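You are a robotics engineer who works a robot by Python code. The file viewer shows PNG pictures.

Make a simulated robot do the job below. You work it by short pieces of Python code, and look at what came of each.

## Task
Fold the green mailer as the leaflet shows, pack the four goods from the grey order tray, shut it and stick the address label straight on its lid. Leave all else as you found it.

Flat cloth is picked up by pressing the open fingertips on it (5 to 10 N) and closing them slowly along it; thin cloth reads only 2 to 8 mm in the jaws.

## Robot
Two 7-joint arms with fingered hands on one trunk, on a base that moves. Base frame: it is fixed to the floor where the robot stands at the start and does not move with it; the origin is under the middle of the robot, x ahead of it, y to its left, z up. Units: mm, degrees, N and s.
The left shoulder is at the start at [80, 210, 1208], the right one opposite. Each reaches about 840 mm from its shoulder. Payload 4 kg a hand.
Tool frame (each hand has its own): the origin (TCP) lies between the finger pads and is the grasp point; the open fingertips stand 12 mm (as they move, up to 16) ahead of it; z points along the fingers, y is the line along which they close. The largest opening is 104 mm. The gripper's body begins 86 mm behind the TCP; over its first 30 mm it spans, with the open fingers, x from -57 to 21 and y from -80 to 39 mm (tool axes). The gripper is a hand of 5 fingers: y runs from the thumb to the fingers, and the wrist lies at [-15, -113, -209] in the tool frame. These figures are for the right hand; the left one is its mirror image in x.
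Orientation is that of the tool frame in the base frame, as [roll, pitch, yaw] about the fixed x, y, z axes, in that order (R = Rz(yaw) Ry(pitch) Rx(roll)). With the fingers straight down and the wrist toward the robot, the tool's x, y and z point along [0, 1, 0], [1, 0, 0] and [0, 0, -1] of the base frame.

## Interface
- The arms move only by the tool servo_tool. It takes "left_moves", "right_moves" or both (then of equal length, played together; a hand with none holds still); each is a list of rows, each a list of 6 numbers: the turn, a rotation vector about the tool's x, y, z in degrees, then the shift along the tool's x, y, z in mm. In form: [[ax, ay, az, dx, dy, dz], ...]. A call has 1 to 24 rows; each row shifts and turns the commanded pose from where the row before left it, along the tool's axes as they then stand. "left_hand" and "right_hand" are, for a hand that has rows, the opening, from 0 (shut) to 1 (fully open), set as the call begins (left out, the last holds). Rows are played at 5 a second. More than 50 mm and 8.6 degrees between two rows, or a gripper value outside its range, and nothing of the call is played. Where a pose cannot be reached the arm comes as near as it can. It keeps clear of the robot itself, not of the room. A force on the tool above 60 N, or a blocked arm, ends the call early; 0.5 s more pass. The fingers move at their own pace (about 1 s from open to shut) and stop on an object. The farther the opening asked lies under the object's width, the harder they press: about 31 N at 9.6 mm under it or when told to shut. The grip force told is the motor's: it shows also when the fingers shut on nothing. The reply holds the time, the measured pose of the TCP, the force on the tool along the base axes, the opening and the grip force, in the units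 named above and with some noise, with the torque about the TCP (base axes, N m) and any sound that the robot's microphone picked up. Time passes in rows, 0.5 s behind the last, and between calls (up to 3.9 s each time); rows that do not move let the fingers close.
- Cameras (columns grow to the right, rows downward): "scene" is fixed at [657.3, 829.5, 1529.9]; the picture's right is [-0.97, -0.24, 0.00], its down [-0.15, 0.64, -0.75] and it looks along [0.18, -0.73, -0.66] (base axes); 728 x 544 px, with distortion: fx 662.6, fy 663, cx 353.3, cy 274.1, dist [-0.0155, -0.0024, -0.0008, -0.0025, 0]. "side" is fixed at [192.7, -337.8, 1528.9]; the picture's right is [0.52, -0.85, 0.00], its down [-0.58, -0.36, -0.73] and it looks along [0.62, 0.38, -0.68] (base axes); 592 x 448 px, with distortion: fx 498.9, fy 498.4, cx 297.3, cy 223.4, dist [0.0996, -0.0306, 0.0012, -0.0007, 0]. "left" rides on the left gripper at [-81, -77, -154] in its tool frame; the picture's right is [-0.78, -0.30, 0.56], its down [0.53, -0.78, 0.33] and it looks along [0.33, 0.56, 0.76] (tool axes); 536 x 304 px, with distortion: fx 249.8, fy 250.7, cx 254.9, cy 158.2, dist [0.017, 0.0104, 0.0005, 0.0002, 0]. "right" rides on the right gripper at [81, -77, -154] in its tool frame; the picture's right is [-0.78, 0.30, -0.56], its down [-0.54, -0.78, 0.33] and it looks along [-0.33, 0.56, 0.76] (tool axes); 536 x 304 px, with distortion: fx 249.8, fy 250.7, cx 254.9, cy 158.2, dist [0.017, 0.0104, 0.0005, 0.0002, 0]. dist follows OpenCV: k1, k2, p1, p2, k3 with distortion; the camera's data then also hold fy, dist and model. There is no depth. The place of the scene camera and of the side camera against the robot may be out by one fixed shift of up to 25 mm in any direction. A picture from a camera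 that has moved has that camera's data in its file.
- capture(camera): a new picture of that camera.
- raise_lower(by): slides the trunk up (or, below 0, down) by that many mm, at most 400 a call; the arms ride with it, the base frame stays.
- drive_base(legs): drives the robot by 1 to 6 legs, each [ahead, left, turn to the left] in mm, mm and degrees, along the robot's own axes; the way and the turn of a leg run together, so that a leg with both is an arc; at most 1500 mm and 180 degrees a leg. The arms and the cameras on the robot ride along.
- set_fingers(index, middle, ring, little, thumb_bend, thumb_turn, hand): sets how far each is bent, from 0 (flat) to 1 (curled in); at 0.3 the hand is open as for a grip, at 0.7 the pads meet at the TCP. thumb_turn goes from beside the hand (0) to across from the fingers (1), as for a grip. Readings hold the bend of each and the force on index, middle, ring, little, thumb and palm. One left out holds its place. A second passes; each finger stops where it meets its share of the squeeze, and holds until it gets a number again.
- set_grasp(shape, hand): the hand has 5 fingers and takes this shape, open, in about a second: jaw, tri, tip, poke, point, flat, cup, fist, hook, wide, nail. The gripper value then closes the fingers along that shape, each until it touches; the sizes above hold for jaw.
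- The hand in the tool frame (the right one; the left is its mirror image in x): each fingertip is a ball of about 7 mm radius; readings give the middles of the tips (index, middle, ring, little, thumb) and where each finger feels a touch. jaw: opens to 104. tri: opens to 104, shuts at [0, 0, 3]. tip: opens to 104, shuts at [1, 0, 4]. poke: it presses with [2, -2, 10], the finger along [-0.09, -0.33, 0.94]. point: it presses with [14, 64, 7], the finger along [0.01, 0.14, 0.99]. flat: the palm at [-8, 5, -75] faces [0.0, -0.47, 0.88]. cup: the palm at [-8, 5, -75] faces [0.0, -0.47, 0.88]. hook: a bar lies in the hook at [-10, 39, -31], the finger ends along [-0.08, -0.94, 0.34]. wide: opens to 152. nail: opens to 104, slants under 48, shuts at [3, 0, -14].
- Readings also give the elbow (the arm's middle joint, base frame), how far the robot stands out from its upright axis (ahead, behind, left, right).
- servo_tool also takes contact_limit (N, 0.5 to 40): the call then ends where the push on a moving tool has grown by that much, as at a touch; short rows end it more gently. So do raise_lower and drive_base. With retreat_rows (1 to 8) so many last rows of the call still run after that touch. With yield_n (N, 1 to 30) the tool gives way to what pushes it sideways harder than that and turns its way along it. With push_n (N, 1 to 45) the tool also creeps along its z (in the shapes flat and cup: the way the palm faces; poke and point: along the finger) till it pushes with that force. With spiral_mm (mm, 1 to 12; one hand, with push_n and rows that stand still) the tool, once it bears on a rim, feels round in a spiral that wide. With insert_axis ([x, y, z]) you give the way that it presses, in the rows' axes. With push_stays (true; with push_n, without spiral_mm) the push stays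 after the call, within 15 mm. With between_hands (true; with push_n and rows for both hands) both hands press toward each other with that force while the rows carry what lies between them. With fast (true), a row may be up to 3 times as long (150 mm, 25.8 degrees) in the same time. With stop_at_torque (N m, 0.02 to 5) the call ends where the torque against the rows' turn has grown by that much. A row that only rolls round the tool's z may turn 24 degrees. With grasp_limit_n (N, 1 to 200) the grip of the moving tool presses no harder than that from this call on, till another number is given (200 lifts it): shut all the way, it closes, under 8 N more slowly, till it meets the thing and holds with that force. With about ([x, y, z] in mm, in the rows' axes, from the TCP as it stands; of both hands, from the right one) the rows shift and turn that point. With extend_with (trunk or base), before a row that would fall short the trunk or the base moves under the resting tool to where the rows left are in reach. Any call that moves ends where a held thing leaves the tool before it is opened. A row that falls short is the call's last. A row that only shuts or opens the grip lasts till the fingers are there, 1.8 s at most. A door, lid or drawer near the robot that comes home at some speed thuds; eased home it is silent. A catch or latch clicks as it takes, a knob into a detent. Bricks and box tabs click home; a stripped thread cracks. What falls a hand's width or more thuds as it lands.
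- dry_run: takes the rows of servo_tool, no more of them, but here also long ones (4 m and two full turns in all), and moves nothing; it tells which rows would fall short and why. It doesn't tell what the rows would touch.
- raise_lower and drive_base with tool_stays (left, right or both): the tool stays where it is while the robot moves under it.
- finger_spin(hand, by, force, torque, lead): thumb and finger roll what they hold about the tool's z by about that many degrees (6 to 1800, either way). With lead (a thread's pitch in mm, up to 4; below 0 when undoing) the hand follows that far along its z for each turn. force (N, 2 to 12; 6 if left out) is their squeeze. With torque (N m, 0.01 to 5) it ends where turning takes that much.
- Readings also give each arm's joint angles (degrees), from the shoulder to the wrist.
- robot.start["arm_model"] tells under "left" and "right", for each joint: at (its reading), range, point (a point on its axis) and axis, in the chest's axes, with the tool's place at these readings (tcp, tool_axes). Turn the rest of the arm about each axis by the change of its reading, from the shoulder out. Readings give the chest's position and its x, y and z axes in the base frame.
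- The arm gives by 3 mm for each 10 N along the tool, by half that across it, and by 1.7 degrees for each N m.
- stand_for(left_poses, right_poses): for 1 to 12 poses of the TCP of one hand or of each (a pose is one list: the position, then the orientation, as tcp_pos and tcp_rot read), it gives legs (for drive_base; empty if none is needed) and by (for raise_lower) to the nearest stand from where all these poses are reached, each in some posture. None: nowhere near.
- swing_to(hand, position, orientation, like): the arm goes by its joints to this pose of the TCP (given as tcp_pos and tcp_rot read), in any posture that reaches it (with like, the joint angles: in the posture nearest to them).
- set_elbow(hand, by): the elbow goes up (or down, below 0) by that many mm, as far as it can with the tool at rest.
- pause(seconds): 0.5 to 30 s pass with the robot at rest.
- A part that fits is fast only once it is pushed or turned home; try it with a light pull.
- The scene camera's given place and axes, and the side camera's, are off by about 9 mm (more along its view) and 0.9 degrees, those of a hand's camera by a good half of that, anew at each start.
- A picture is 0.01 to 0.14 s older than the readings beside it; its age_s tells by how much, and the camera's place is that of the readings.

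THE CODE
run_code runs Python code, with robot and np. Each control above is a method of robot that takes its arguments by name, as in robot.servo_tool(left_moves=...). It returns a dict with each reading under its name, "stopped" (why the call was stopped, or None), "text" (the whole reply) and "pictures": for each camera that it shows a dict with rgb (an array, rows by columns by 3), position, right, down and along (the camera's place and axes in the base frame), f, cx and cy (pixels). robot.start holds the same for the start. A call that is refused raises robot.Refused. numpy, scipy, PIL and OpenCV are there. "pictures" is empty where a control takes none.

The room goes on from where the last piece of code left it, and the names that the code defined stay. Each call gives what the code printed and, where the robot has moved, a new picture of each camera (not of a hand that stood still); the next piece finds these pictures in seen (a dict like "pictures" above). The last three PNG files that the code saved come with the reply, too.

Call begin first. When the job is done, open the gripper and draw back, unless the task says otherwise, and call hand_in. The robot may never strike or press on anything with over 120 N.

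Request:
begin()

```text
The code runs in /workdir/runs/start0.
t: 0.0
left_tcp_pos: [501.1, 267.3, 1029.4]
left_tcp_rot: [-179.9, 0.1, 90.0]
left_wrist_force: [0.3, -1.4, 0.2]
left_torque: [0.0, -0.02, -0.02]
left_gripper_width: 103.8
left_finger_force: 0.0
left_shape: jaw
left_bend: [0.3, 0.3, 0.3, 0.3, 0.3, 0.97]
left_finger forces: [0.0, 0.0, 0.0, 0.0, 0.0, 0.0]
left_fingertips: [[-5.9, 57.8, 2.7], [11.2, 58.9, 4.5], [28.4, 60.4, 0.0], [43.7, 56.5, -19.8], [0.7, -58.9, 2.0]]
left_joint angles: [13.2, 41.1, 0.0, 109.2, 8.6, -113.7, -7.1]
left_elbow: [255.2, 252.2, 969.9]
right_tcp_pos: [417.8, -173.2, 988.9]
right_tcp_rot: [-179.9, 0.0, 89.9]
right_wrist_force: [0.0, -0.8, -0.5]
right_torque: [0.01, -0.01, 0.02]
right_gripper_width: 103.4
right_finger_force: 0.0
right_shape: jaw
right_bend: [0.3, 0.3, 0.3, 0.3, 0.3, 0.97]
right_finger forces: [0.0, 0.0, 0.0, 0.1, 0.0, 0.1]
right_fingertips: [[6.1, 58.4, 2.7], [-10.9, 59.5, 3.7], [-27.8, 58.9, 0.2], [-43.4, 56.7, -19.3], [-0.4, -58.6, 2.0]]
right_joint angles: [-1.8, 23.1, -4.2, 128.7, -2.3, -114.8, 4.5]
right_elbow: [178.3, -207.3, 924.9]
trunk travel left (down, up): [-583.0, 257.0]
robot x, y, heading: [1.4, 3.6, -0.1]
stands out: [578.0, 270.0, 329.0, 276.0]
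chest position: [2.8, 0.9, 1209.4]
chest axes: [[1.0, 0.0, -0.0023], [0.0, 1.0, -0.0003], [0.0023, 0.0003, 1.0]]
at 0 s; pictures: scene, right, left, side
```

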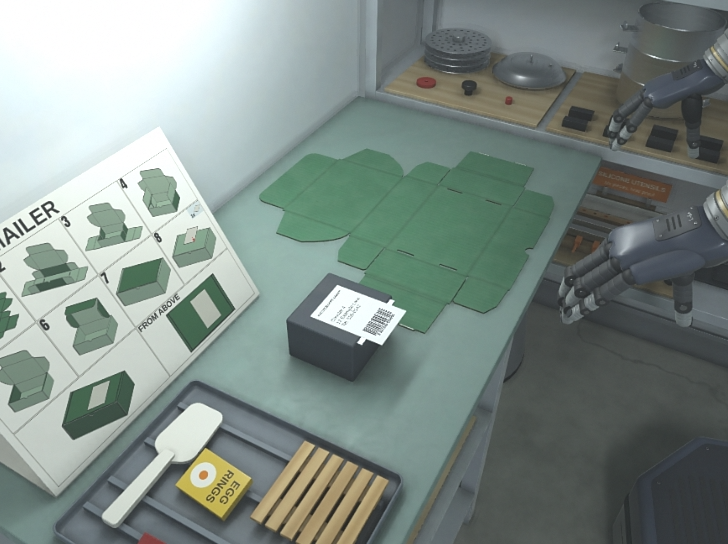

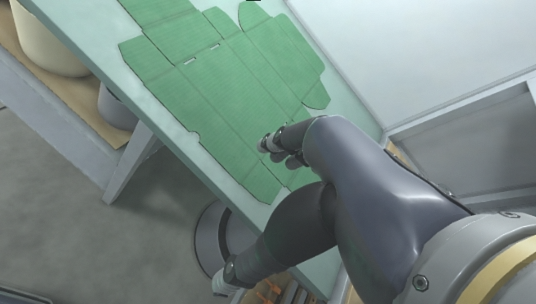

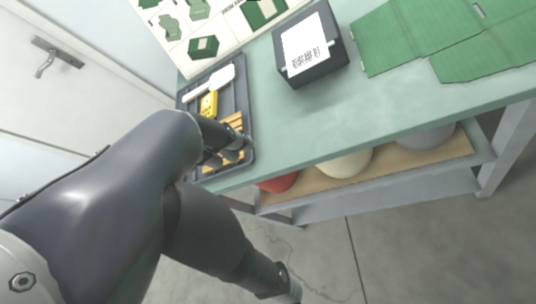

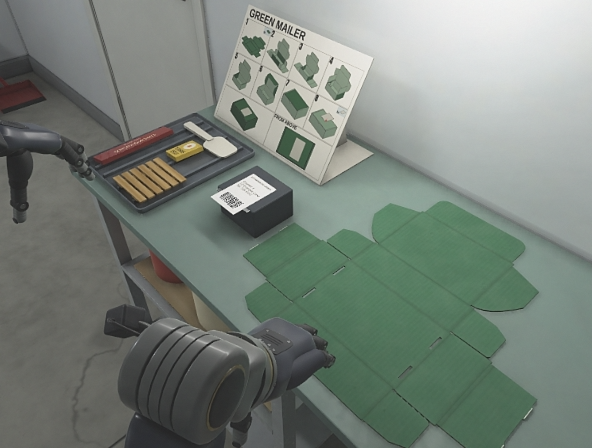

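```python
import numpy as np, cv2, time
from PIL import Image
print(robot.start.keys())
for k,v in robot.start['pictures'].items():
    print(k, {a:(b if a!='rgb' else b.shape) for a,b in v.items()})
def crop(p,box,s,name):
    im=Image.fromarray(p['rgb']).crop(box); im=im.resize((int(im.width*s),int(im.height*s)),Image.LANCZOS); im.save(name)
P=robot.start['pictures']
crop(P['side'],(200,0,390,200),6,'a.png')
crop(P['scene'],(0,120,270,500),3.5,'b.png')
crop(P['side'],(230,180,560,448),4,'c.png')
print(robot.start['arm_model'])
```

```text
dict_keys(['stopped', 'text', 't', 'left_tcp_pos', 'left_tcp_rot', 'left_wrist_force', 'left_torque', 'left_gripper_width', 'left_finger_force', 'left_shape', 'left_bend', 'left_finger forces', 'left_fingertips', 'left_joint angles', 'left_elbow', 'right_tcp_pos', 'right_tcp_rot', 'right_wrist_force', 'right_torque', 'right_gripper_width', 'right_finger_force', 'right_shape', 'right_bend', 'right_finger forces', 'right_fingertips', 'right_joint angles', 'right_elbow', 'trunk travel left (down, up)', 'robot x, y, heading', 'stands out', 'chest position', 'chest axes', 'pictures', 'arm_model'])
scene {'position': array([ 657.3,  829.5, 1529.9]), 'right': array([-0.9718, -0.2356,  0.    ]), 'down': array([-0.1547,  0.638 , -0.7544]), 'along': array([ 0.1778, -0.7331, -0.6565]), 'f': 662.6, 'cx': 353.3, 'cy': 274.1, 'fy': 663.0, 'dist': array([-0.0155, -0.0024, -0.0008, -0.0025,  0.    ]), 'model': 'radial', 'age_s': 0.033, 'rgb': (544, 728, 3)}
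right {'position': array([ 340.6,  -90.8, 1141.5]), 'right': array([ 0.2956, -0.7752,  0.5582]), 'down': array([-0.7775, -0.5348, -0.331 ]), 'along': array([ 0.5551, -0.3361, -0.7608]), 'f': 249.8, 'cx': 254.9, 'cy': 158.2, 'fy': 250.7, 'dist': array([0.017 , 0.0104, 0.0005, 0.0002, 0.    ]), 'model': 'radial', 'age_s': 0.024, 'rgb': (304, 536, 3)}
left {'position': array([ 425. ,  184.6, 1183. ]), 'right': array([-0.297 , -0.7767, -0.5553]), 'down': array([-0.7777,  0.5342, -0.3312]), 'along': array([ 0.5539,  0.3335, -0.7629]), 'f': 249.8, 'cx': 254.9, 'cy': 158.2, 'fy': 250.7, 'dist': array([0.017 , 0.0104, 0.0005, 0.0002, 0.    ]), 'model': 'radial', 'age_s': 0.024, 'rgb': (304, 536, 3)}
side {'position': array([ 192.7, -337.8, 1528.9]), 'right': array([ 0.5233, -0.8522,  0.    ]), 'down': array([-0.5807, -0.3566, -0.7318]), 'along': array([ 0.6237,  0.3829, -0.6815]), 'f': 498.9, 'cx': 297.3, 'cy': 223.4, 'fy': 498.4, 'dist': array([ 0.0996, -0.0306,  0.0012, -0.0007,  0.    ]), 'model': 'radial', 'age_s': 0.018, 'rgb': (448, 592, 3)}
{'left': {'at': [13.18, 41.13, 0.04, 109.15, 8.63, -113.71, -7.12], 'range': [[-107.0, 107.0], [-66.0, 124.0], [-147.0, 147.0], [2.0, 147.0], [-164.0, 164.0], [-115.0, 115.0], [-172.0, 172.0]], 'point': [[77.0, 209.7, 70.3], [77.2, 209.7, 0.3], [135.0, 223.2, -67.3], [255.2, 251.3, -238.4], [284.4, 258.2, -145.0], [382.4, 281.3, 32.4], [424.7, 281.3, -23.4]], 'axis': [[-0.0023, -0.0003, 1.0], [0.2279, -0.9737, 0.0003], [-0.6422, -0.1501, 0.7517], [0.2284, -0.9736, 0.0007], [-0.4805, -0.1134, -0.8696], [0.0988, -0.9923, 0.0747], [-0.6047, -0.0002, 0.7965]], 'slides': [False, False, False, False, False, False, False], 'tcp': [496.6, 266.4, -176.4], 'tool_axes': [[-0.0001, 1.0, 0.0002], [1.0, 0.0001, 0.0036], [0.0036, 0.0002, -1.0]]}, 'right':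 {'at': [-1.8, 23.08, -4.17, 128.73, -2.31, -114.84, 4.49], 'range': [[-107.0, 107.0], [-66.0, 124.0], [-147.0, 147.0], [2.0, 147.0], [-164.0, 164.0], [-115.0, 115.0], [-172.0, 172.0]], 'point': [[77.0, -210.3, 70.2], [77.2, -210.3, 0.2], [112.6, -209.2, -82.5], [177.1, -208.6, -283.4], [204.3, -203.2, -189.3], [299.4, -188.7, -9.4], [341.8, -188.7, -65.2]], 'axis': [[0.0023, 0.0003, -1.0], [0.0313, -0.9995, -0.0002], [0.394, 0.0125, -0.919], [0.098, -0.9948, 0.0284], [0.4664, 0.0711, 0.8817], [0.0624, -0.9969, 0.0474], [0.6048, 0.0, -0.7964]], 'slides': [False, False, False, False, False, False, False], 'tcp': [413.7, -173.7, -218.2], 'tool_axes': [[-0.0001, 1.0, -0.0001], [1.0, 0.0001, 0.0037], [0.0037, -0.0001, -1.0]]}}
at 0 s; pictures: a.png, b.png, c.png
```

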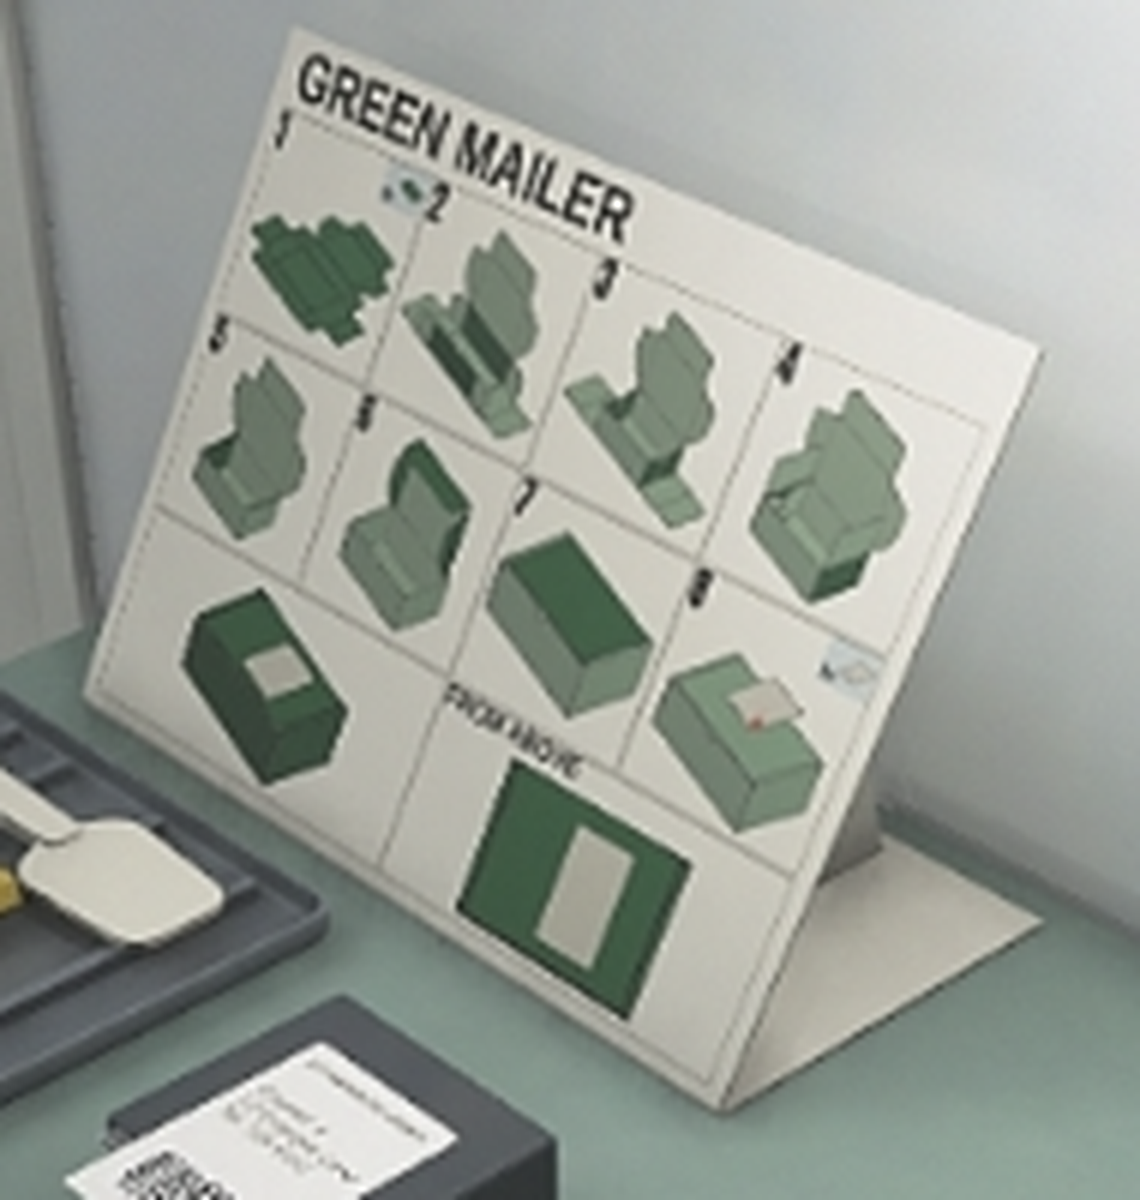

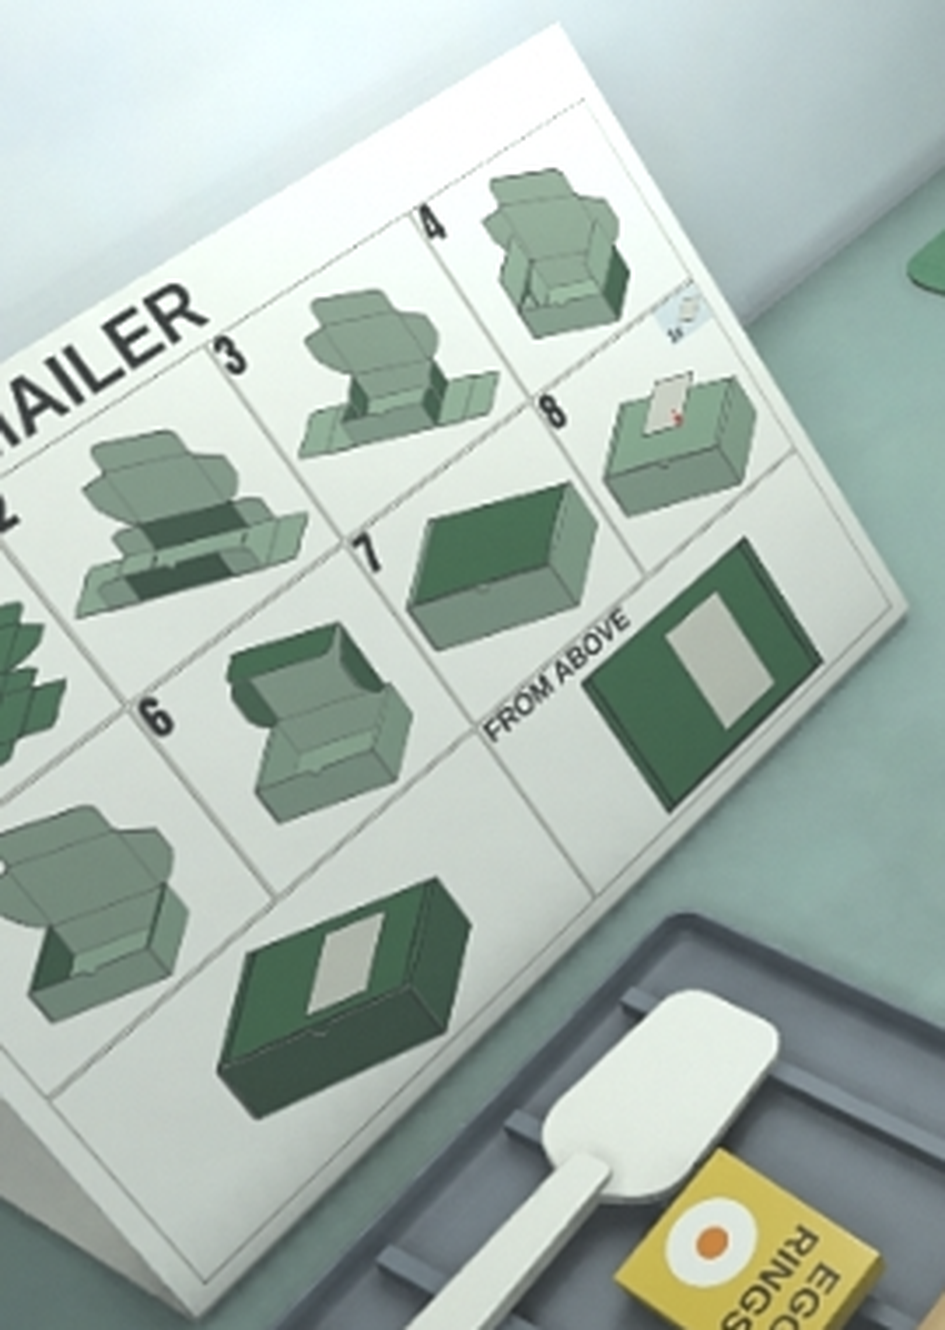

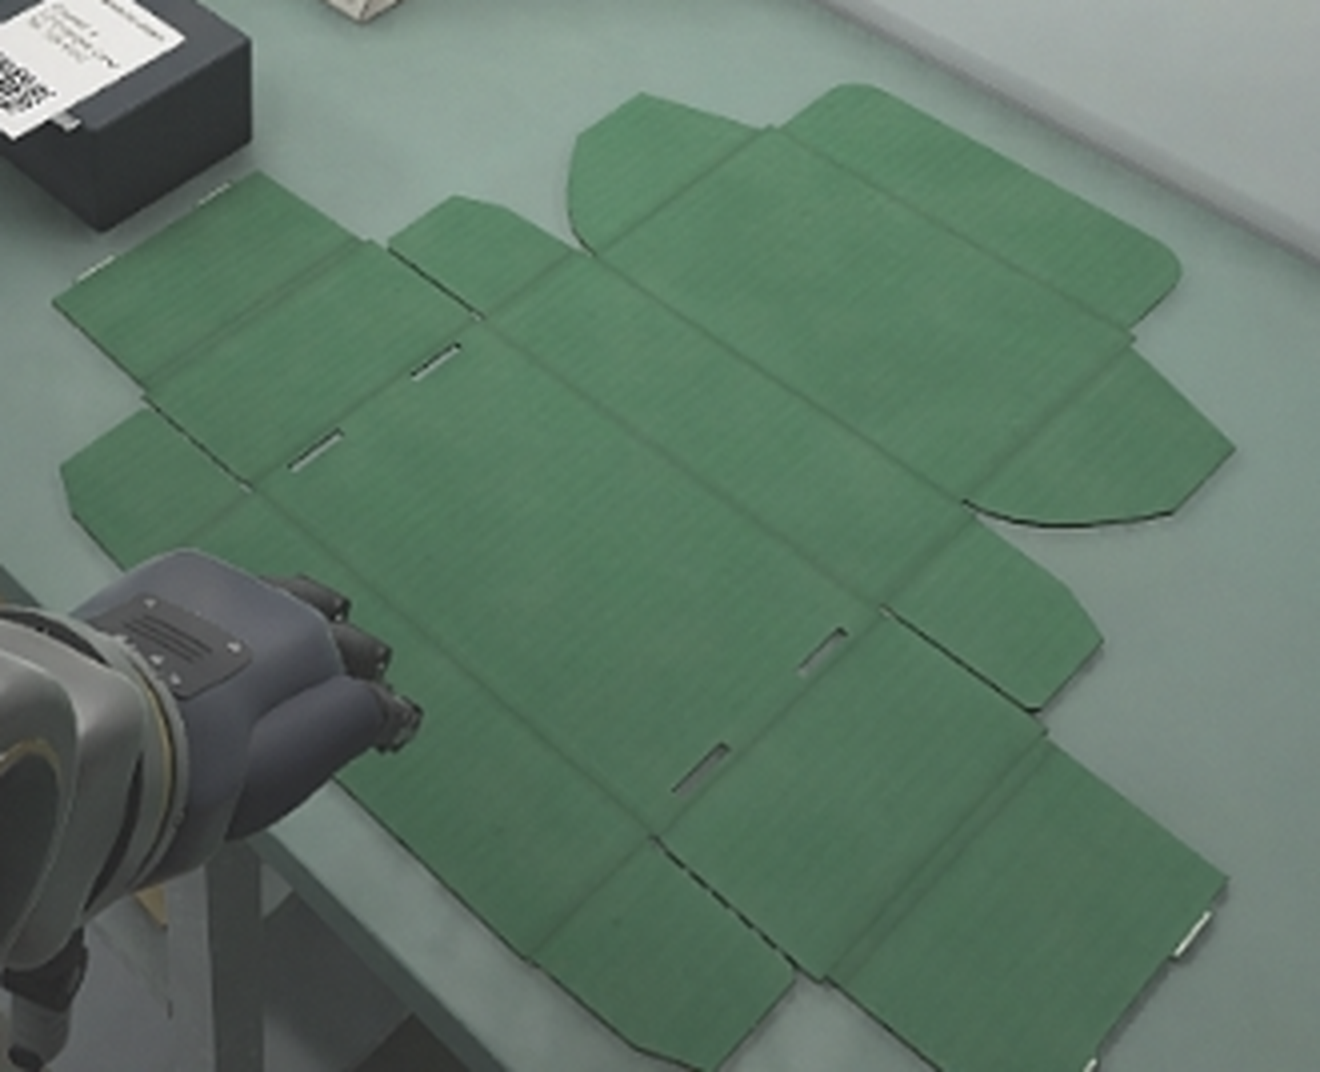

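```python
helpers = r'''
import numpy as np, cv2, time
from PIL import Image, ImageDraw
from scipy.spatial.transform import Rotation as Rot
np.set_printoptions(precision=1,suppress=True,linewidth=160)
def Kof(p): return np.array([[p['f'],0,p['cx']],[0,p['fy'],p['cy']],[0,0,1.]])
def Rof(p): return np.array([p['right'],p['down'],p['along']],float)
def ray(p,uv):
    n=cv2.undistortPoints(np.array(uv,float).reshape(1,1,2),Kof(p),np.array(p['dist'],float)).ravel()
    d=Rof(p).T@np.array([n[0],n[1],1.]); return np.array(p['position'],float),d/np.linalg.norm(d)
def onz(p,uv,z):
    o,d=ray(p,uv); return o+d*(z-o[2])/d[2]
def onplane(p,uv,pt,n):
    o,d=ray(p,uv); n=np.array(n,float); return o+d*((np.array(pt)-o)@n)/(d@n)
def proj(p,X):
    X=np.atleast_2d(np.array(X,float)); c=(X-np.array(p['position']))@Rof(p).T
    x=c[:,0]/c[:,2]; y=c[:,1]/c[:,2]; k1,k2,p1,p2,k3=p['dist']; r2=x*x+y*y
    rad=1+k1*r2+k2*r2*r2+k3*r2**3
    xd=x*rad+2*p1*x*y+p2*(r2+2*x*x); yd=y*rad+p1*(r2+2*y*y)+2*p2*x*y
    return np.stack([p['f']*xd+p['cx'],p['fy']*yd+p['cy']],1)
def tri(obs):
    A=np.zeros((3,3));b=np.zeros(3);rs=[]
    for p,uv in obs:
        o,d=ray(p,uv);M=np.eye(3)-np.outer(d,d);A+=M;b+=M@o;rs.append((o,M))
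    X=np.linalg.solve(A,b); return X,[round(float(np.linalg.norm(M@(X-o))),1) for o,M in rs]
def crop(p,box,s,name,pts=None,grid=0):
    im=Image.fromarray(p['rgb']).crop(box); im=im.resize((int(im.width*s),int(im.height*s)),Image.BICUBIC)
    d=ImageDraw.Draw(im)
    if grid:
        for u in range((box[0]//grid+1)*grid,box[2],grid):
            x=(u+.5-box[0])*s; d.line([x,0,x,8],fill=(255,255,0)); d.text((x+2,8),str(u),fill=(255,255,0))
        for v in range((box[1]//grid+1)*grid,box[3],grid):
            y=(v+.5-box[1])*s; d.line([0,y,8,y],fill=(255,255,0)); d.text((10,y-4),str(v),fill=(255,255,0))
    if pts is not None:
        for u,v in proj(p,pts):
            x=(u+.5-box[0])*s;y=(v+.5-box[1])*s; d.ellipse([x-3,y-3,x+3,y+3],outline=(255,0,0))
    if name: im.save(name)
    return im
def ortho(p,z,xr,yr,s,name=None,grid=50):
    # top view: up = +x, left = +y
    xs=np.arange(xr[1],xr[0],-1/s); ys=np.arange(yr[1],yr[0],-1/s)
    X,Y=np.meshgrid(xs,ys,indexing='ij'); pts=np.stack([X.ravel(),Y.ravel(),np.full(X.size,z)],1)
    uv=proj(p,pts).astype(np.float32)
    c=(pts-np.array(p['position']))@Rof(p).T; uv[(c[:,2]<=0)|(np.hypot(c[:,0],c[:,1])>1.6*c[:,2])]=-10
    im=cv2.remap(p['rgb'],uv[:,0].reshape(X.shape),uv[:,1].reshape(X.shape),cv2.INTER_CUBIC)
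    im=Image.fromarray(im); d=ImageDraw.Draw(im)
    if grid:
        for x in range(int(np.ceil(xr[0]/grid))*grid,int(xr[1])+1,grid):
            d.text((2,(xr[1]-x)*s-5),str(x),fill=(255,255,0))
            for y in range(int(np.ceil(yr[0]/grid))*grid,int(yr[1])+1,grid):
                u=(yr[1]-y)*s;v=(xr[1]-x)*s; d.line([u-3,v,u+3,v],fill=(255,0,0)); d.line([u,v-3,u,v+3],fill=(255,0,0))
        for y in range(int(np.ceil(yr[0]/grid))*grid,int(yr[1])+1,grid): d.text(((yr[1]-y)*s-8,2),str(y),fill=(255,255,0))
    if name: im.save(name)
    return im
def Rm(rpy): return Rot.from_euler('xyz',rpy,degrees=True).as_matrix()
def rpy(R): return Rot.from_matrix(R).as_euler('xyz',degrees=True)
def Rax(ax,deg):
    ax={'x':[1,0,0],'y':[0,1,0],'z':[0,0,1]}[ax] if isinstance(ax,str) else ax
    ax=np.array(ax,float); return Rot.from_rotvec(ax/np.linalg.norm(ax)*np.radians(deg)).as_matrix()
'''
open('helpers.py','w').write(helpers); exec(helpers)
P=robot.start['pictures']
sd=lambda u,v:(230+u/4-.5,180+v/4-.5)
crop(P['scene'],(250,130,570,345),4,'a.png',grid=20)
pairs=[(sd(1235,449),(366,149)),(sd(643,93),(277,234)),(sd(54,302),(425,333)),(sd(1227,879),(470,152))]
for a,b in pairs: print(tri([(P['side'],a),(P['scene'],b)]))
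```

```text
(array([ 930. , -399.7,  797.7]), [5.0, 5.0])
(array([1021.1,  -68.9,  797.7]), [5.4, 5.4])
(array([720.2, 117.1, 798.5]), [4.0, 4.0])
(array([ 711., -442.,  797.]), [5.7, 5.7])
at 0 s; pictures: a.png
```

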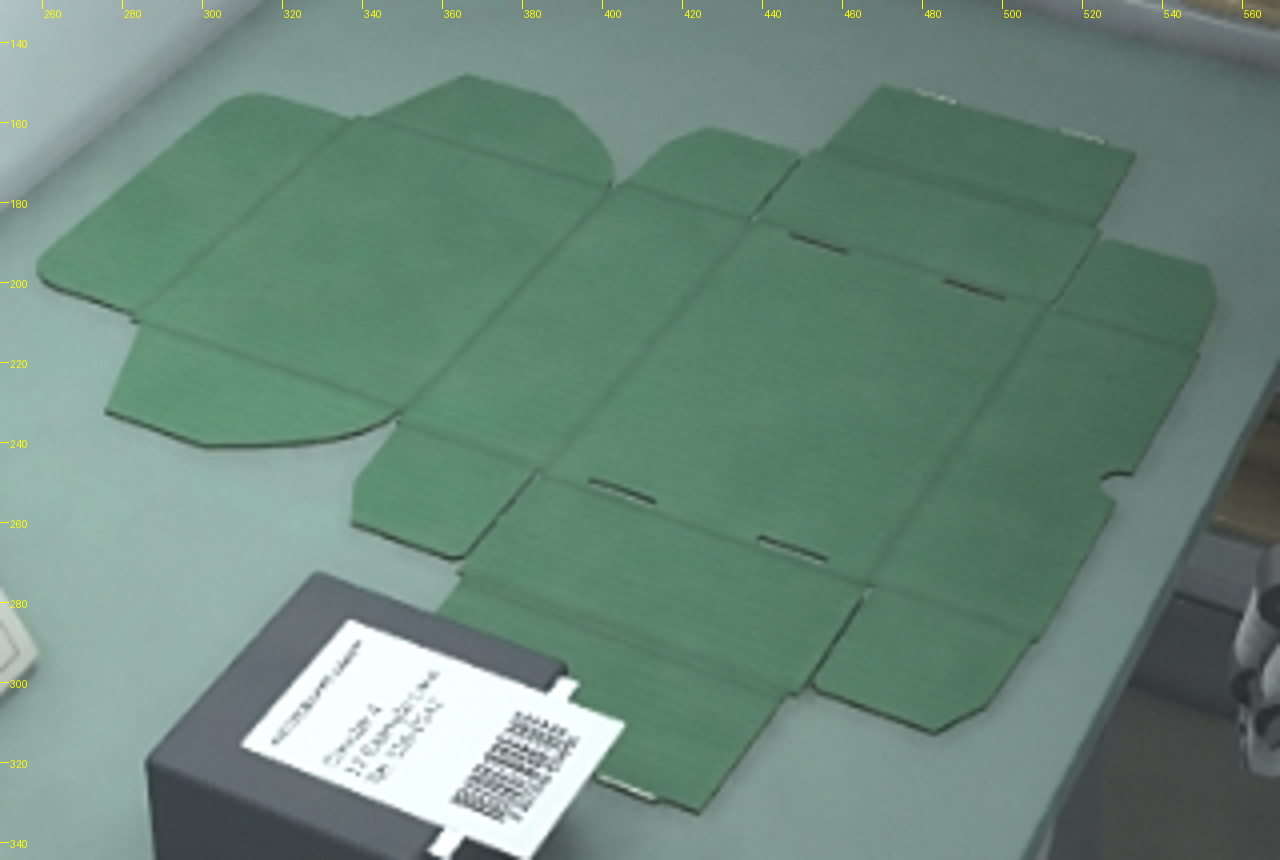

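```python
ortho(P['side'],797,(450,1250),(-650,850),0.9,'a.png',grid=100)
ortho(P['scene'],797,(450,1250),(-650,850),0.9,'b.png',grid=100)
ortho(P['right'],797,(450,1250),(-650,850),0.9,'c.png',grid=100)
```

```text
at 0 s; pictures: a.png, b.png, c.png
```

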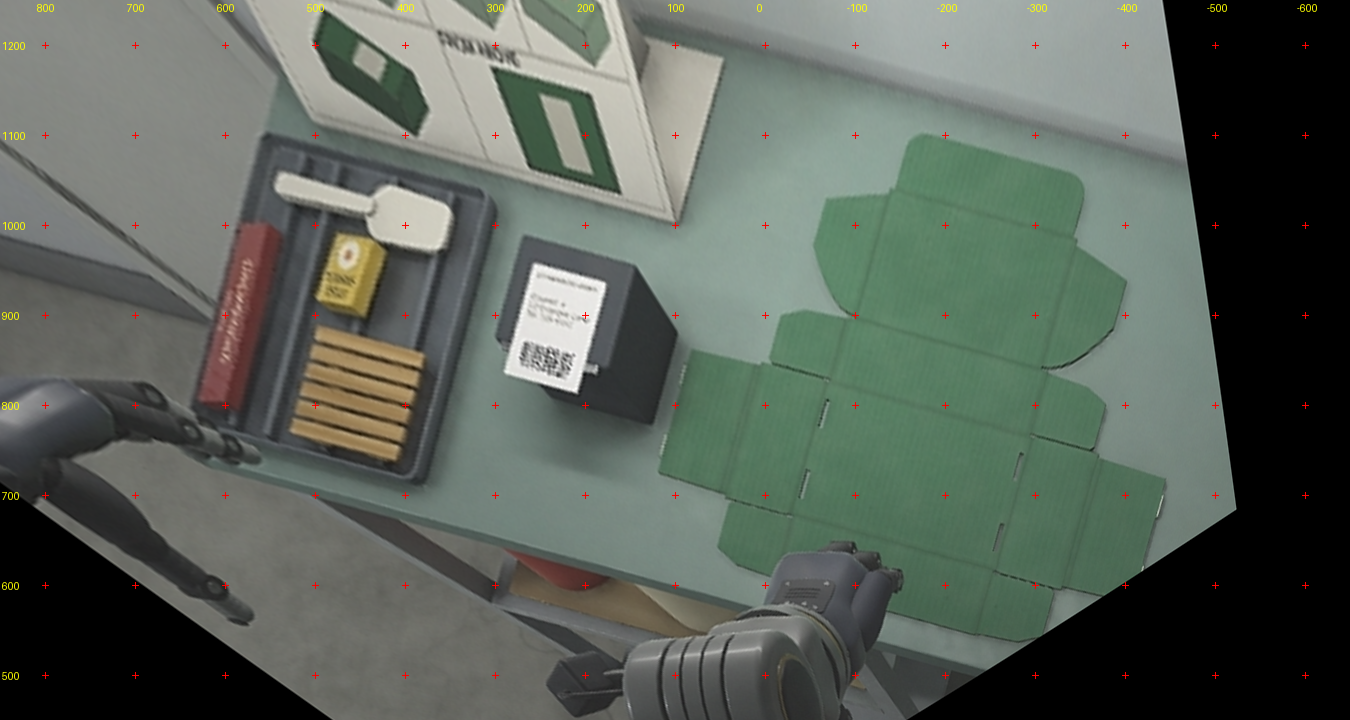

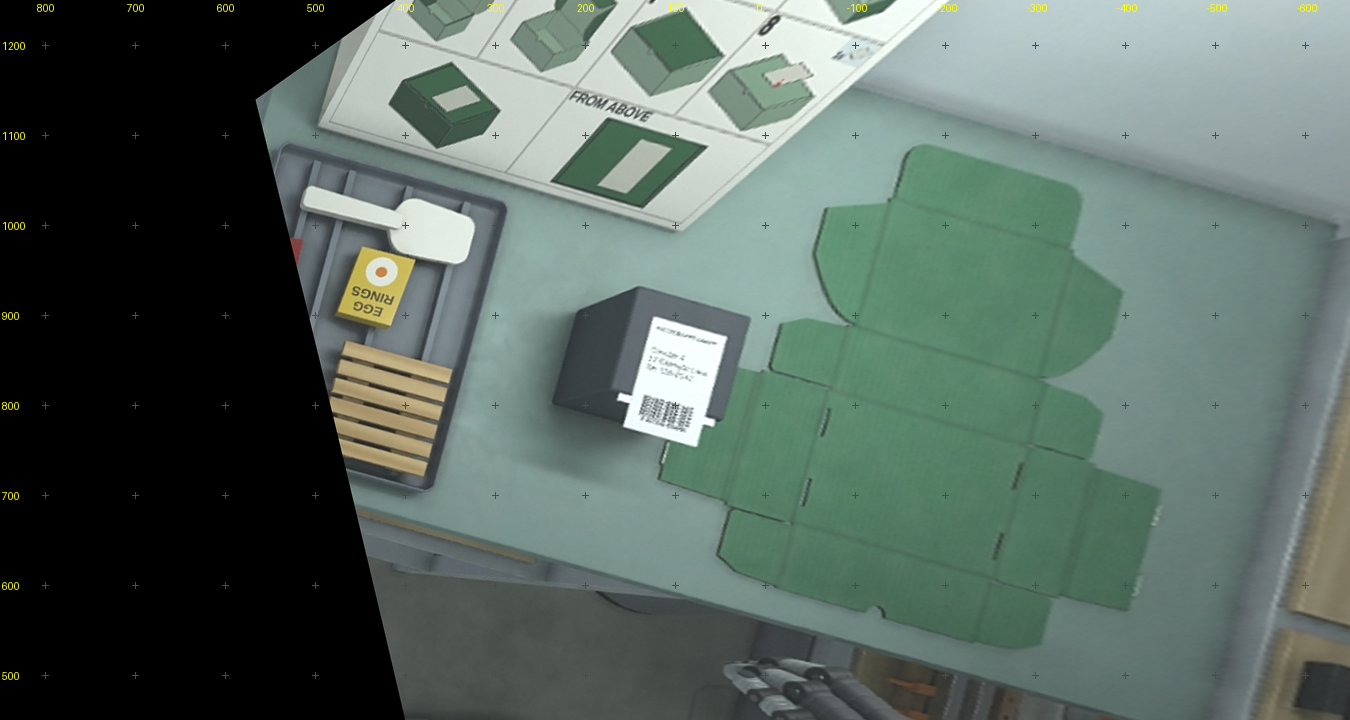

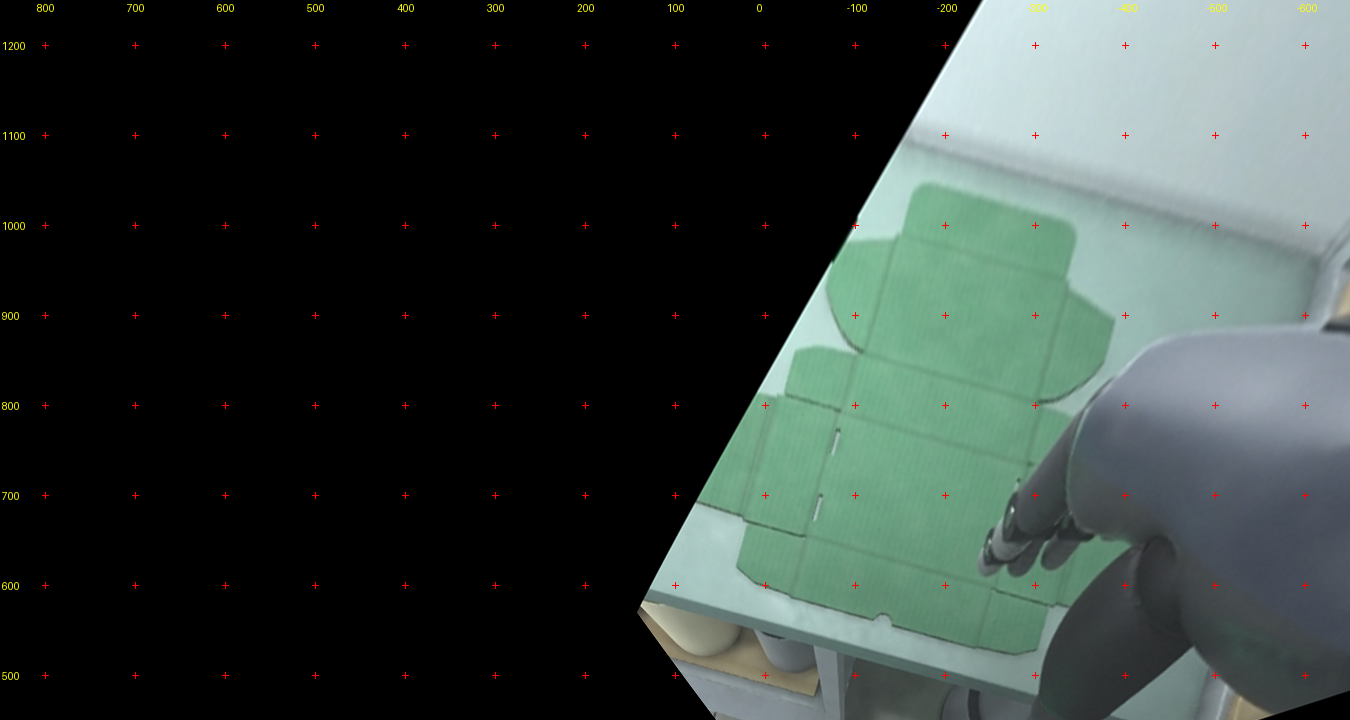

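```python
h2 = r'''
TH=-15.0
RT=Rax('z',TH)
def W(p): return np.array(p,float)@RT.T      # table -> world
def T(p): return np.array(p,float)@RT        # world -> table
S={'r':robot.start}
def upd(r):
    S['r']=r
    return r
def pose(h):
    r=S['r']; return T(r[h+'_tcp_pos']), RT.T@Rm(r[h+'_tcp_rot'])
DOWN=np.array([[0,1,0],[1,0,0],[0,0,-1.]])
def tips(h):
    p,R=pose(h); return p+np.array(S['r'][h+'_fingertips'])@R.T
def force(h): return T(S['r'][h+'_wrist_force'])
def st(hs=('left','right'),full=False):
    r=S['r']
    if isinstance(hs,str): hs=(hs,)
    if r.get('stopped'): print('STOPPED:',r['stopped'])
    for k in r:
        if 'sound' in k or 'heard' in k: print(k,r[k])
    for h in hs:
        p,R=pose(h)
        print(h[0].upper(),'p',p,'rot',rpy(R@DOWN.T),'F',force(h),'w',r[h+'_gripper_width'],'ff',r[h+'_finger forces'])
        if full: print('   j',r[h+'_joint angles'],'elbow',T(r[h+'_elbow']),'\n   tips',tips(h).round(1).tolist())
def mkrows(p,R,wps):
    rows=[]
    for q,Q in wps:
        rows.append(list(np.degrees(Rot.from_matrix(R.T@Q).as_rotvec()))+list(R.T@(np.array(q)-p))); p,R=np.array(q,float),Q
    return [[float(x) for x in r] for r in rows]
def nsteps(p,R,q,Q,step,ast):
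    a=np.degrees(np.linalg.norm(Rot.from_matrix(R.T@Q).as_rotvec()))
    return max(1,int(np.ceil(np.linalg.norm(np.array(q)-p)/step-1e-6)),int(np.ceil(a/ast-1e-6)))
def interp(p,R,q,Q,n,off=(0,0,0)):
    off=np.array(off,float); rv=Rot.from_matrix(R.T@Q).as_rotvec(); out=[]
    a=p+R@off; b=np.array(q,float)+Q@off
    for i in range(1,n+1):
        Ri=R@Rot.from_rotvec(rv*i/n).as_matrix(); out.append((a+(b-a)*i/n-Ri@off,Ri))
    return out
def play(L=None,Rr=None,quiet=False,**kw):
    # L, Rr: lists of absolute (p,R) in the table frame, one for each row
    rows={}
    for h,w in (('left',L),('right',Rr)):
        if w: rows[h]=mkrows(*pose(h),w)
    n=max(len(v) for v in rows.values())
    for h in rows: rows[h]+= [[0.]*6]*(n-len(rows[h]))
    for i in range(0,n,24):
        r=upd(robot.servo_tool(**{h+'_moves':v[i:i+24] for h,v in rows.items()},**kw))
        if r['stopped']:
            if not quiet: print('stopped:',r['stopped'])
            break
    return r
def path(h,tg,step=30,ast=6,off=(0,0,0)):
    p,R=pose(h); out=[]
    for q,Q in tg:
        if Q is None: Q=R
        if q is None: q=p
        q=np.array(q,float); out+=interp(p,R,q,Q,nsteps(p,R,q,Q,step,ast),off); p,R=q,Q
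    return out
def go(h,q=None,Q=None,step=30,ast=6,**kw):
    w=path(h,[(q,Q)],step,ast)
    return play(**{('L' if h=='left' else 'Rr'):w},**kw)
def via(h,tg,step=30,ast=6,off=(0,0,0),**kw):
    return play(**{('L' if h=='left' else 'Rr'):path(h,tg,step,ast,off)},**kw)
def rel(h,d,step=20,**kw):
    p,R=pose(h); return go(h,p+np.array(d,float),R,step,**kw)
def dry(h,tg,step=45,ast=8):
    p,R=pose(h); w=[(np.array(q,float),Q) for q,Q in tg]
    return robot.dry_run(**{h+'_moves':mkrows(p,R,w)})['text']
def cap(c):
    r=robot.capture(camera=c); return r['pictures'][c]
def ori(yaw=0,pitch=0,roll=0):
    # turn of the fingers-down pose: about table u (roll), then v (pitch), then z (yaw)
    return Rax('z',yaw)@Rax('y',pitch)@Rax('x',roll)@DOWN
'''
open('h2.py','w').write(h2); exec(h2)
r=upd(robot.drive_base(legs=[[155,0,0],[0,0,-15]]))
print(r['text']); st(full=True)
```

```text
t: 2.5
left_tcp_pos: [708.6, 129.1, 1029.6]
left_tcp_rot: [-179.8, 0.1, 75.0]
left_wrist_force: [-0.1, 0.7, 0.9]
left_torque: [-0.01, 0.01, -0.03]
left_gripper_width: 103.8
left_finger_force: 0.1
left_shape: jaw
left_bend: [0.3, 0.3, 0.3, 0.3, 0.3, 0.97]
left_finger forces: [0.1, 0.0, 0.1, 0.1, 0.0, 0.1]
left_fingertips: [[-5.9, 57.8, 2.7], [11.2, 58.9, 4.5], [28.4, 60.4, 0.0], [43.7, 56.5, -19.8], [0.7, -58.9, 2.0]]
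left_joint angles: [13.2, 41.3, 0.0, 109.0, 8.6, -113.8, -7.1]
left_elbow: [470.0, 176.1, 970.7]
right_tcp_pos: [515.1, -275.0, 987.0]
right_tcp_rot: [-179.9, 0.1, 75.0]
right_wrist_force: [-0.4, 0.2, 0.2]
right_torque: [0.01, 0.0, -0.04]
right_gripper_width: 103.4
right_finger_force: 0.0
right_shape: jaw
right_bend: [0.3, 0.3, 0.3, 0.3, 0.3, 0.97]
right_finger forces: [0.0, 0.0, 0.0, 0.1, 0.1, 0.1]
right_fingertips: [[6.1, 58.4, 2.7], [-10.9, 59.5, 3.7], [-27.8, 58.9, 0.2], [-43.4, 56.7, -19.3], [-0.4, -58.6, 2.0]]
right_joint angles: [-1.8, 23.1, -4.2, 128.6, -2.3, -114.8, 4.5]
right_elbow: [274.7, -250.0, 925.4]
trunk travel left (down, up): [-583.0, 257.0]
robot x, y, heading: [154.7, -0.4, -14.9]
stands out: [578.0, 270.0, 330.0, 276.0]
chest position: [157.6, 0.4, 1208.4]
chest axes: [[0.9659, -0.2587, -0.0026], [0.2587, 0.966, -0.0007], [0.0027, 0.0, 1.0]]
L p [ 651.   308.1 1029.6] rot [-0.1  0.2 -0. ] F [-0.3  0.7  0.9] w 103.8 ff [0.1, 0.0, 0.1, 0.1, 0.0, 0.1]
   j [13.2, 41.3, 0.0, 109.0, 8.6, -113.8, -7.1] elbow [408.4 291.7 970.7] 
   tips [[708.8, 302.2, 1026.7], [709.9, 319.3, 1024.9], [711.4, 336.5, 1029.3], [707.6, 351.8, 1049.1], [592.1, 308.8, 1027.8]]
R p [ 568.7 -132.3  987. ] rot [-0.1  0.1 -0. ] F [-0.4  0.1  0.2] w 103.4 ff [0.0, 0.0, 0.0, 0.1, 0.1, 0.1]
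   j [-1.8, 23.1, -4.2, 128.6, -2.3, -114.8, 4.5] elbow [ 330.  -170.4  925.4] 
   tips [[627.1, -126.2, 984.2], [628.2, -143.2, 983.2], [627.6, -160.1, 986.7], [625.5, -175.7, 1006.3], [510.1, -132.7, 985.1]]
at 3 s; pictures: scene, right, left, side
```

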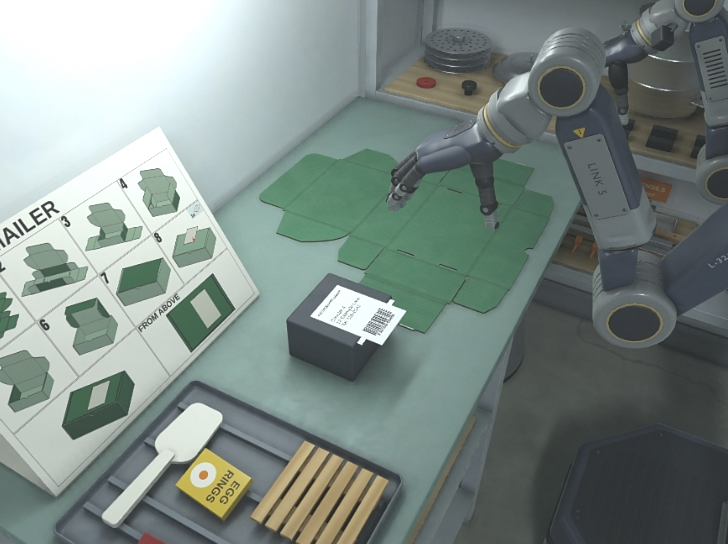

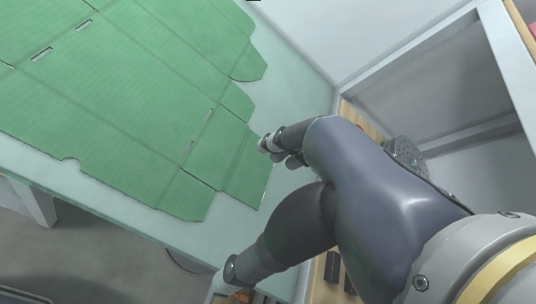

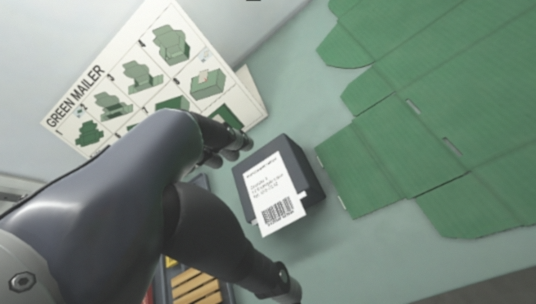

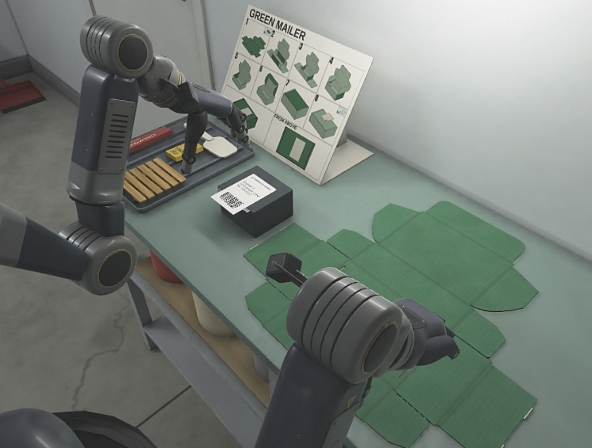

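```python
def tc(p):
    q=dict(p)
    for k in ('position','right','down','along'): q[k]=T(p[k])
    return q
P0={k:tc(v) for k,v in robot.start['pictures'].items()}
P1={k:tc(v) for k,v in seen.items()}
TR=tri([(P0['side'],(373.5,57.2)),(P0['scene'],(160,127))]);BR=tri([(P0['side'],(319.8,184.8)),(P0['scene'],(259,295))]);BL=tri([(P0['side'],(213.5,115.7)),(P0['scene'],(56,496))])
print(TR,BR,BL)
via('left',[((760,400,1080),ori(10,-35,0))])
st('left',True)
pl=tc(cap('left'))
crop(pl,(0,0,536,304),2.5,'a.png')
```

```text
(array([1081.6,  346.6, 1062.4]), [2.7, 2.7]) (array([936.5, 350.6, 799.4]), [3.9, 3.9]) (array([943.1, 768.1, 800.1]), [1.2, 1.2])
L p [ 759.8  397.8 1080.4] rot [  0.2 -35.2   9.9] F [-0.  -0.3  0. ] w 103.8 ff [0.0, 0.1, 0.0, 0.0, 0.0, 0.0]
   j [17.1, 34.7, 5.8, 103.6, 11.1, -67.2, -11.4] elbow [378.3 293.3 948.9] 
   tips [[808.9, 400.4, 1111.5], [807.9, 417.5, 1110.7], [803.5, 434.2, 1115.3], [786.5, 446.7, 1129.3], [713.4, 390.5, 1044.8]]
at 5 s; pictures: scene, left, side, a.png
```

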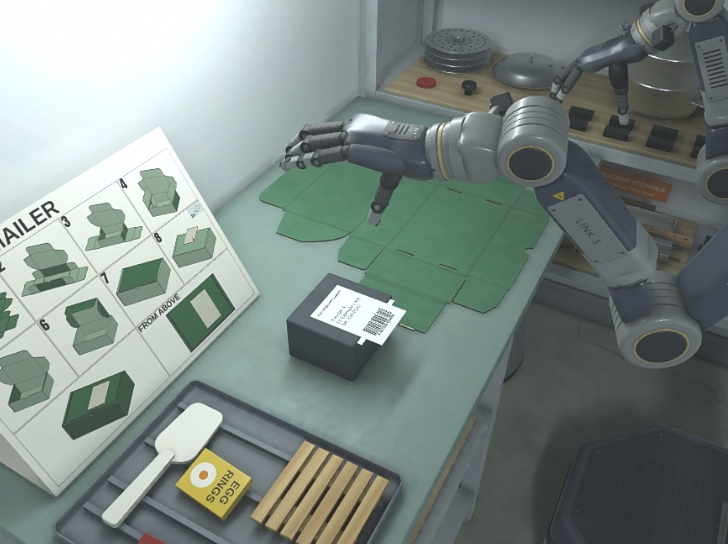

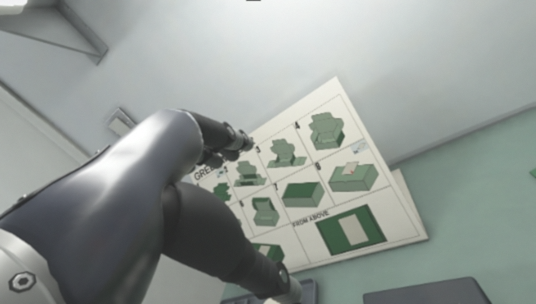

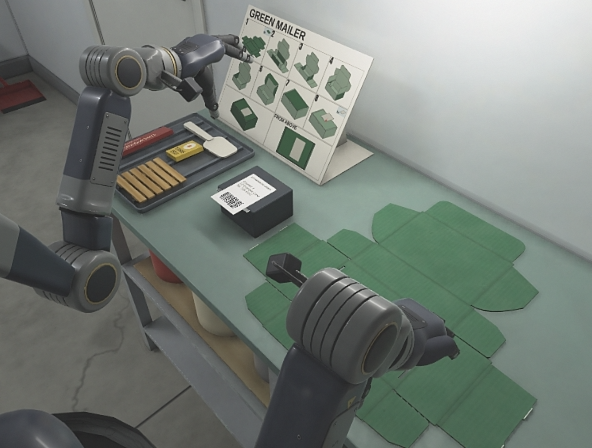

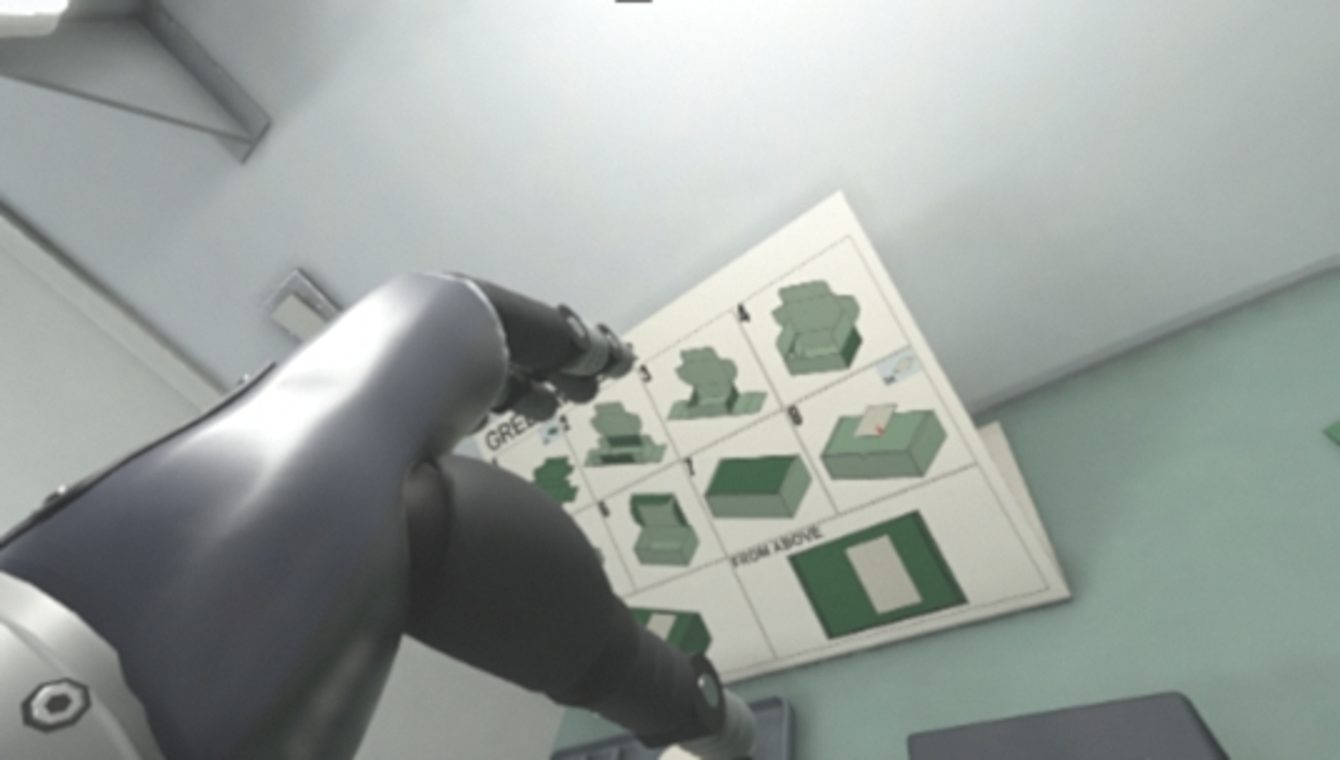

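```python
def rect(p,quad,size):
    und=lambda uv: cv2.undistortPoints(np.array(uv,float).reshape(-1,1,2),Kof(p),np.array(p['dist']),P=Kof(p)).reshape(-1,2)
    im=cv2.undistort(p['rgb'],Kof(p),np.array(p['dist']))
    H=cv2.getPerspectiveTransform(und(quad).astype(np.float32),np.float32([[0,0],[size[0],0],[size[0],size[1]],[0,size[1]]]))
    return Image.fromarray(cv2.warpPerspective(im,H,size,flags=cv2.INTER_CUBIC))
TL=TR[0]+BL[0]-BR[0]
rect(P0['scene'],[proj(P0['scene'],TL)[0],(160,127),(259,295),(56,496)],(1400,1000)).save('a.png')
rect(P0['side'],[(248.8,4),(373.5,57.2),(319.8,184.8),(213.5,115.7)],(1400,1000)).save('b.png')
```

```text
at 5 s; pictures: a.png, b.png
```

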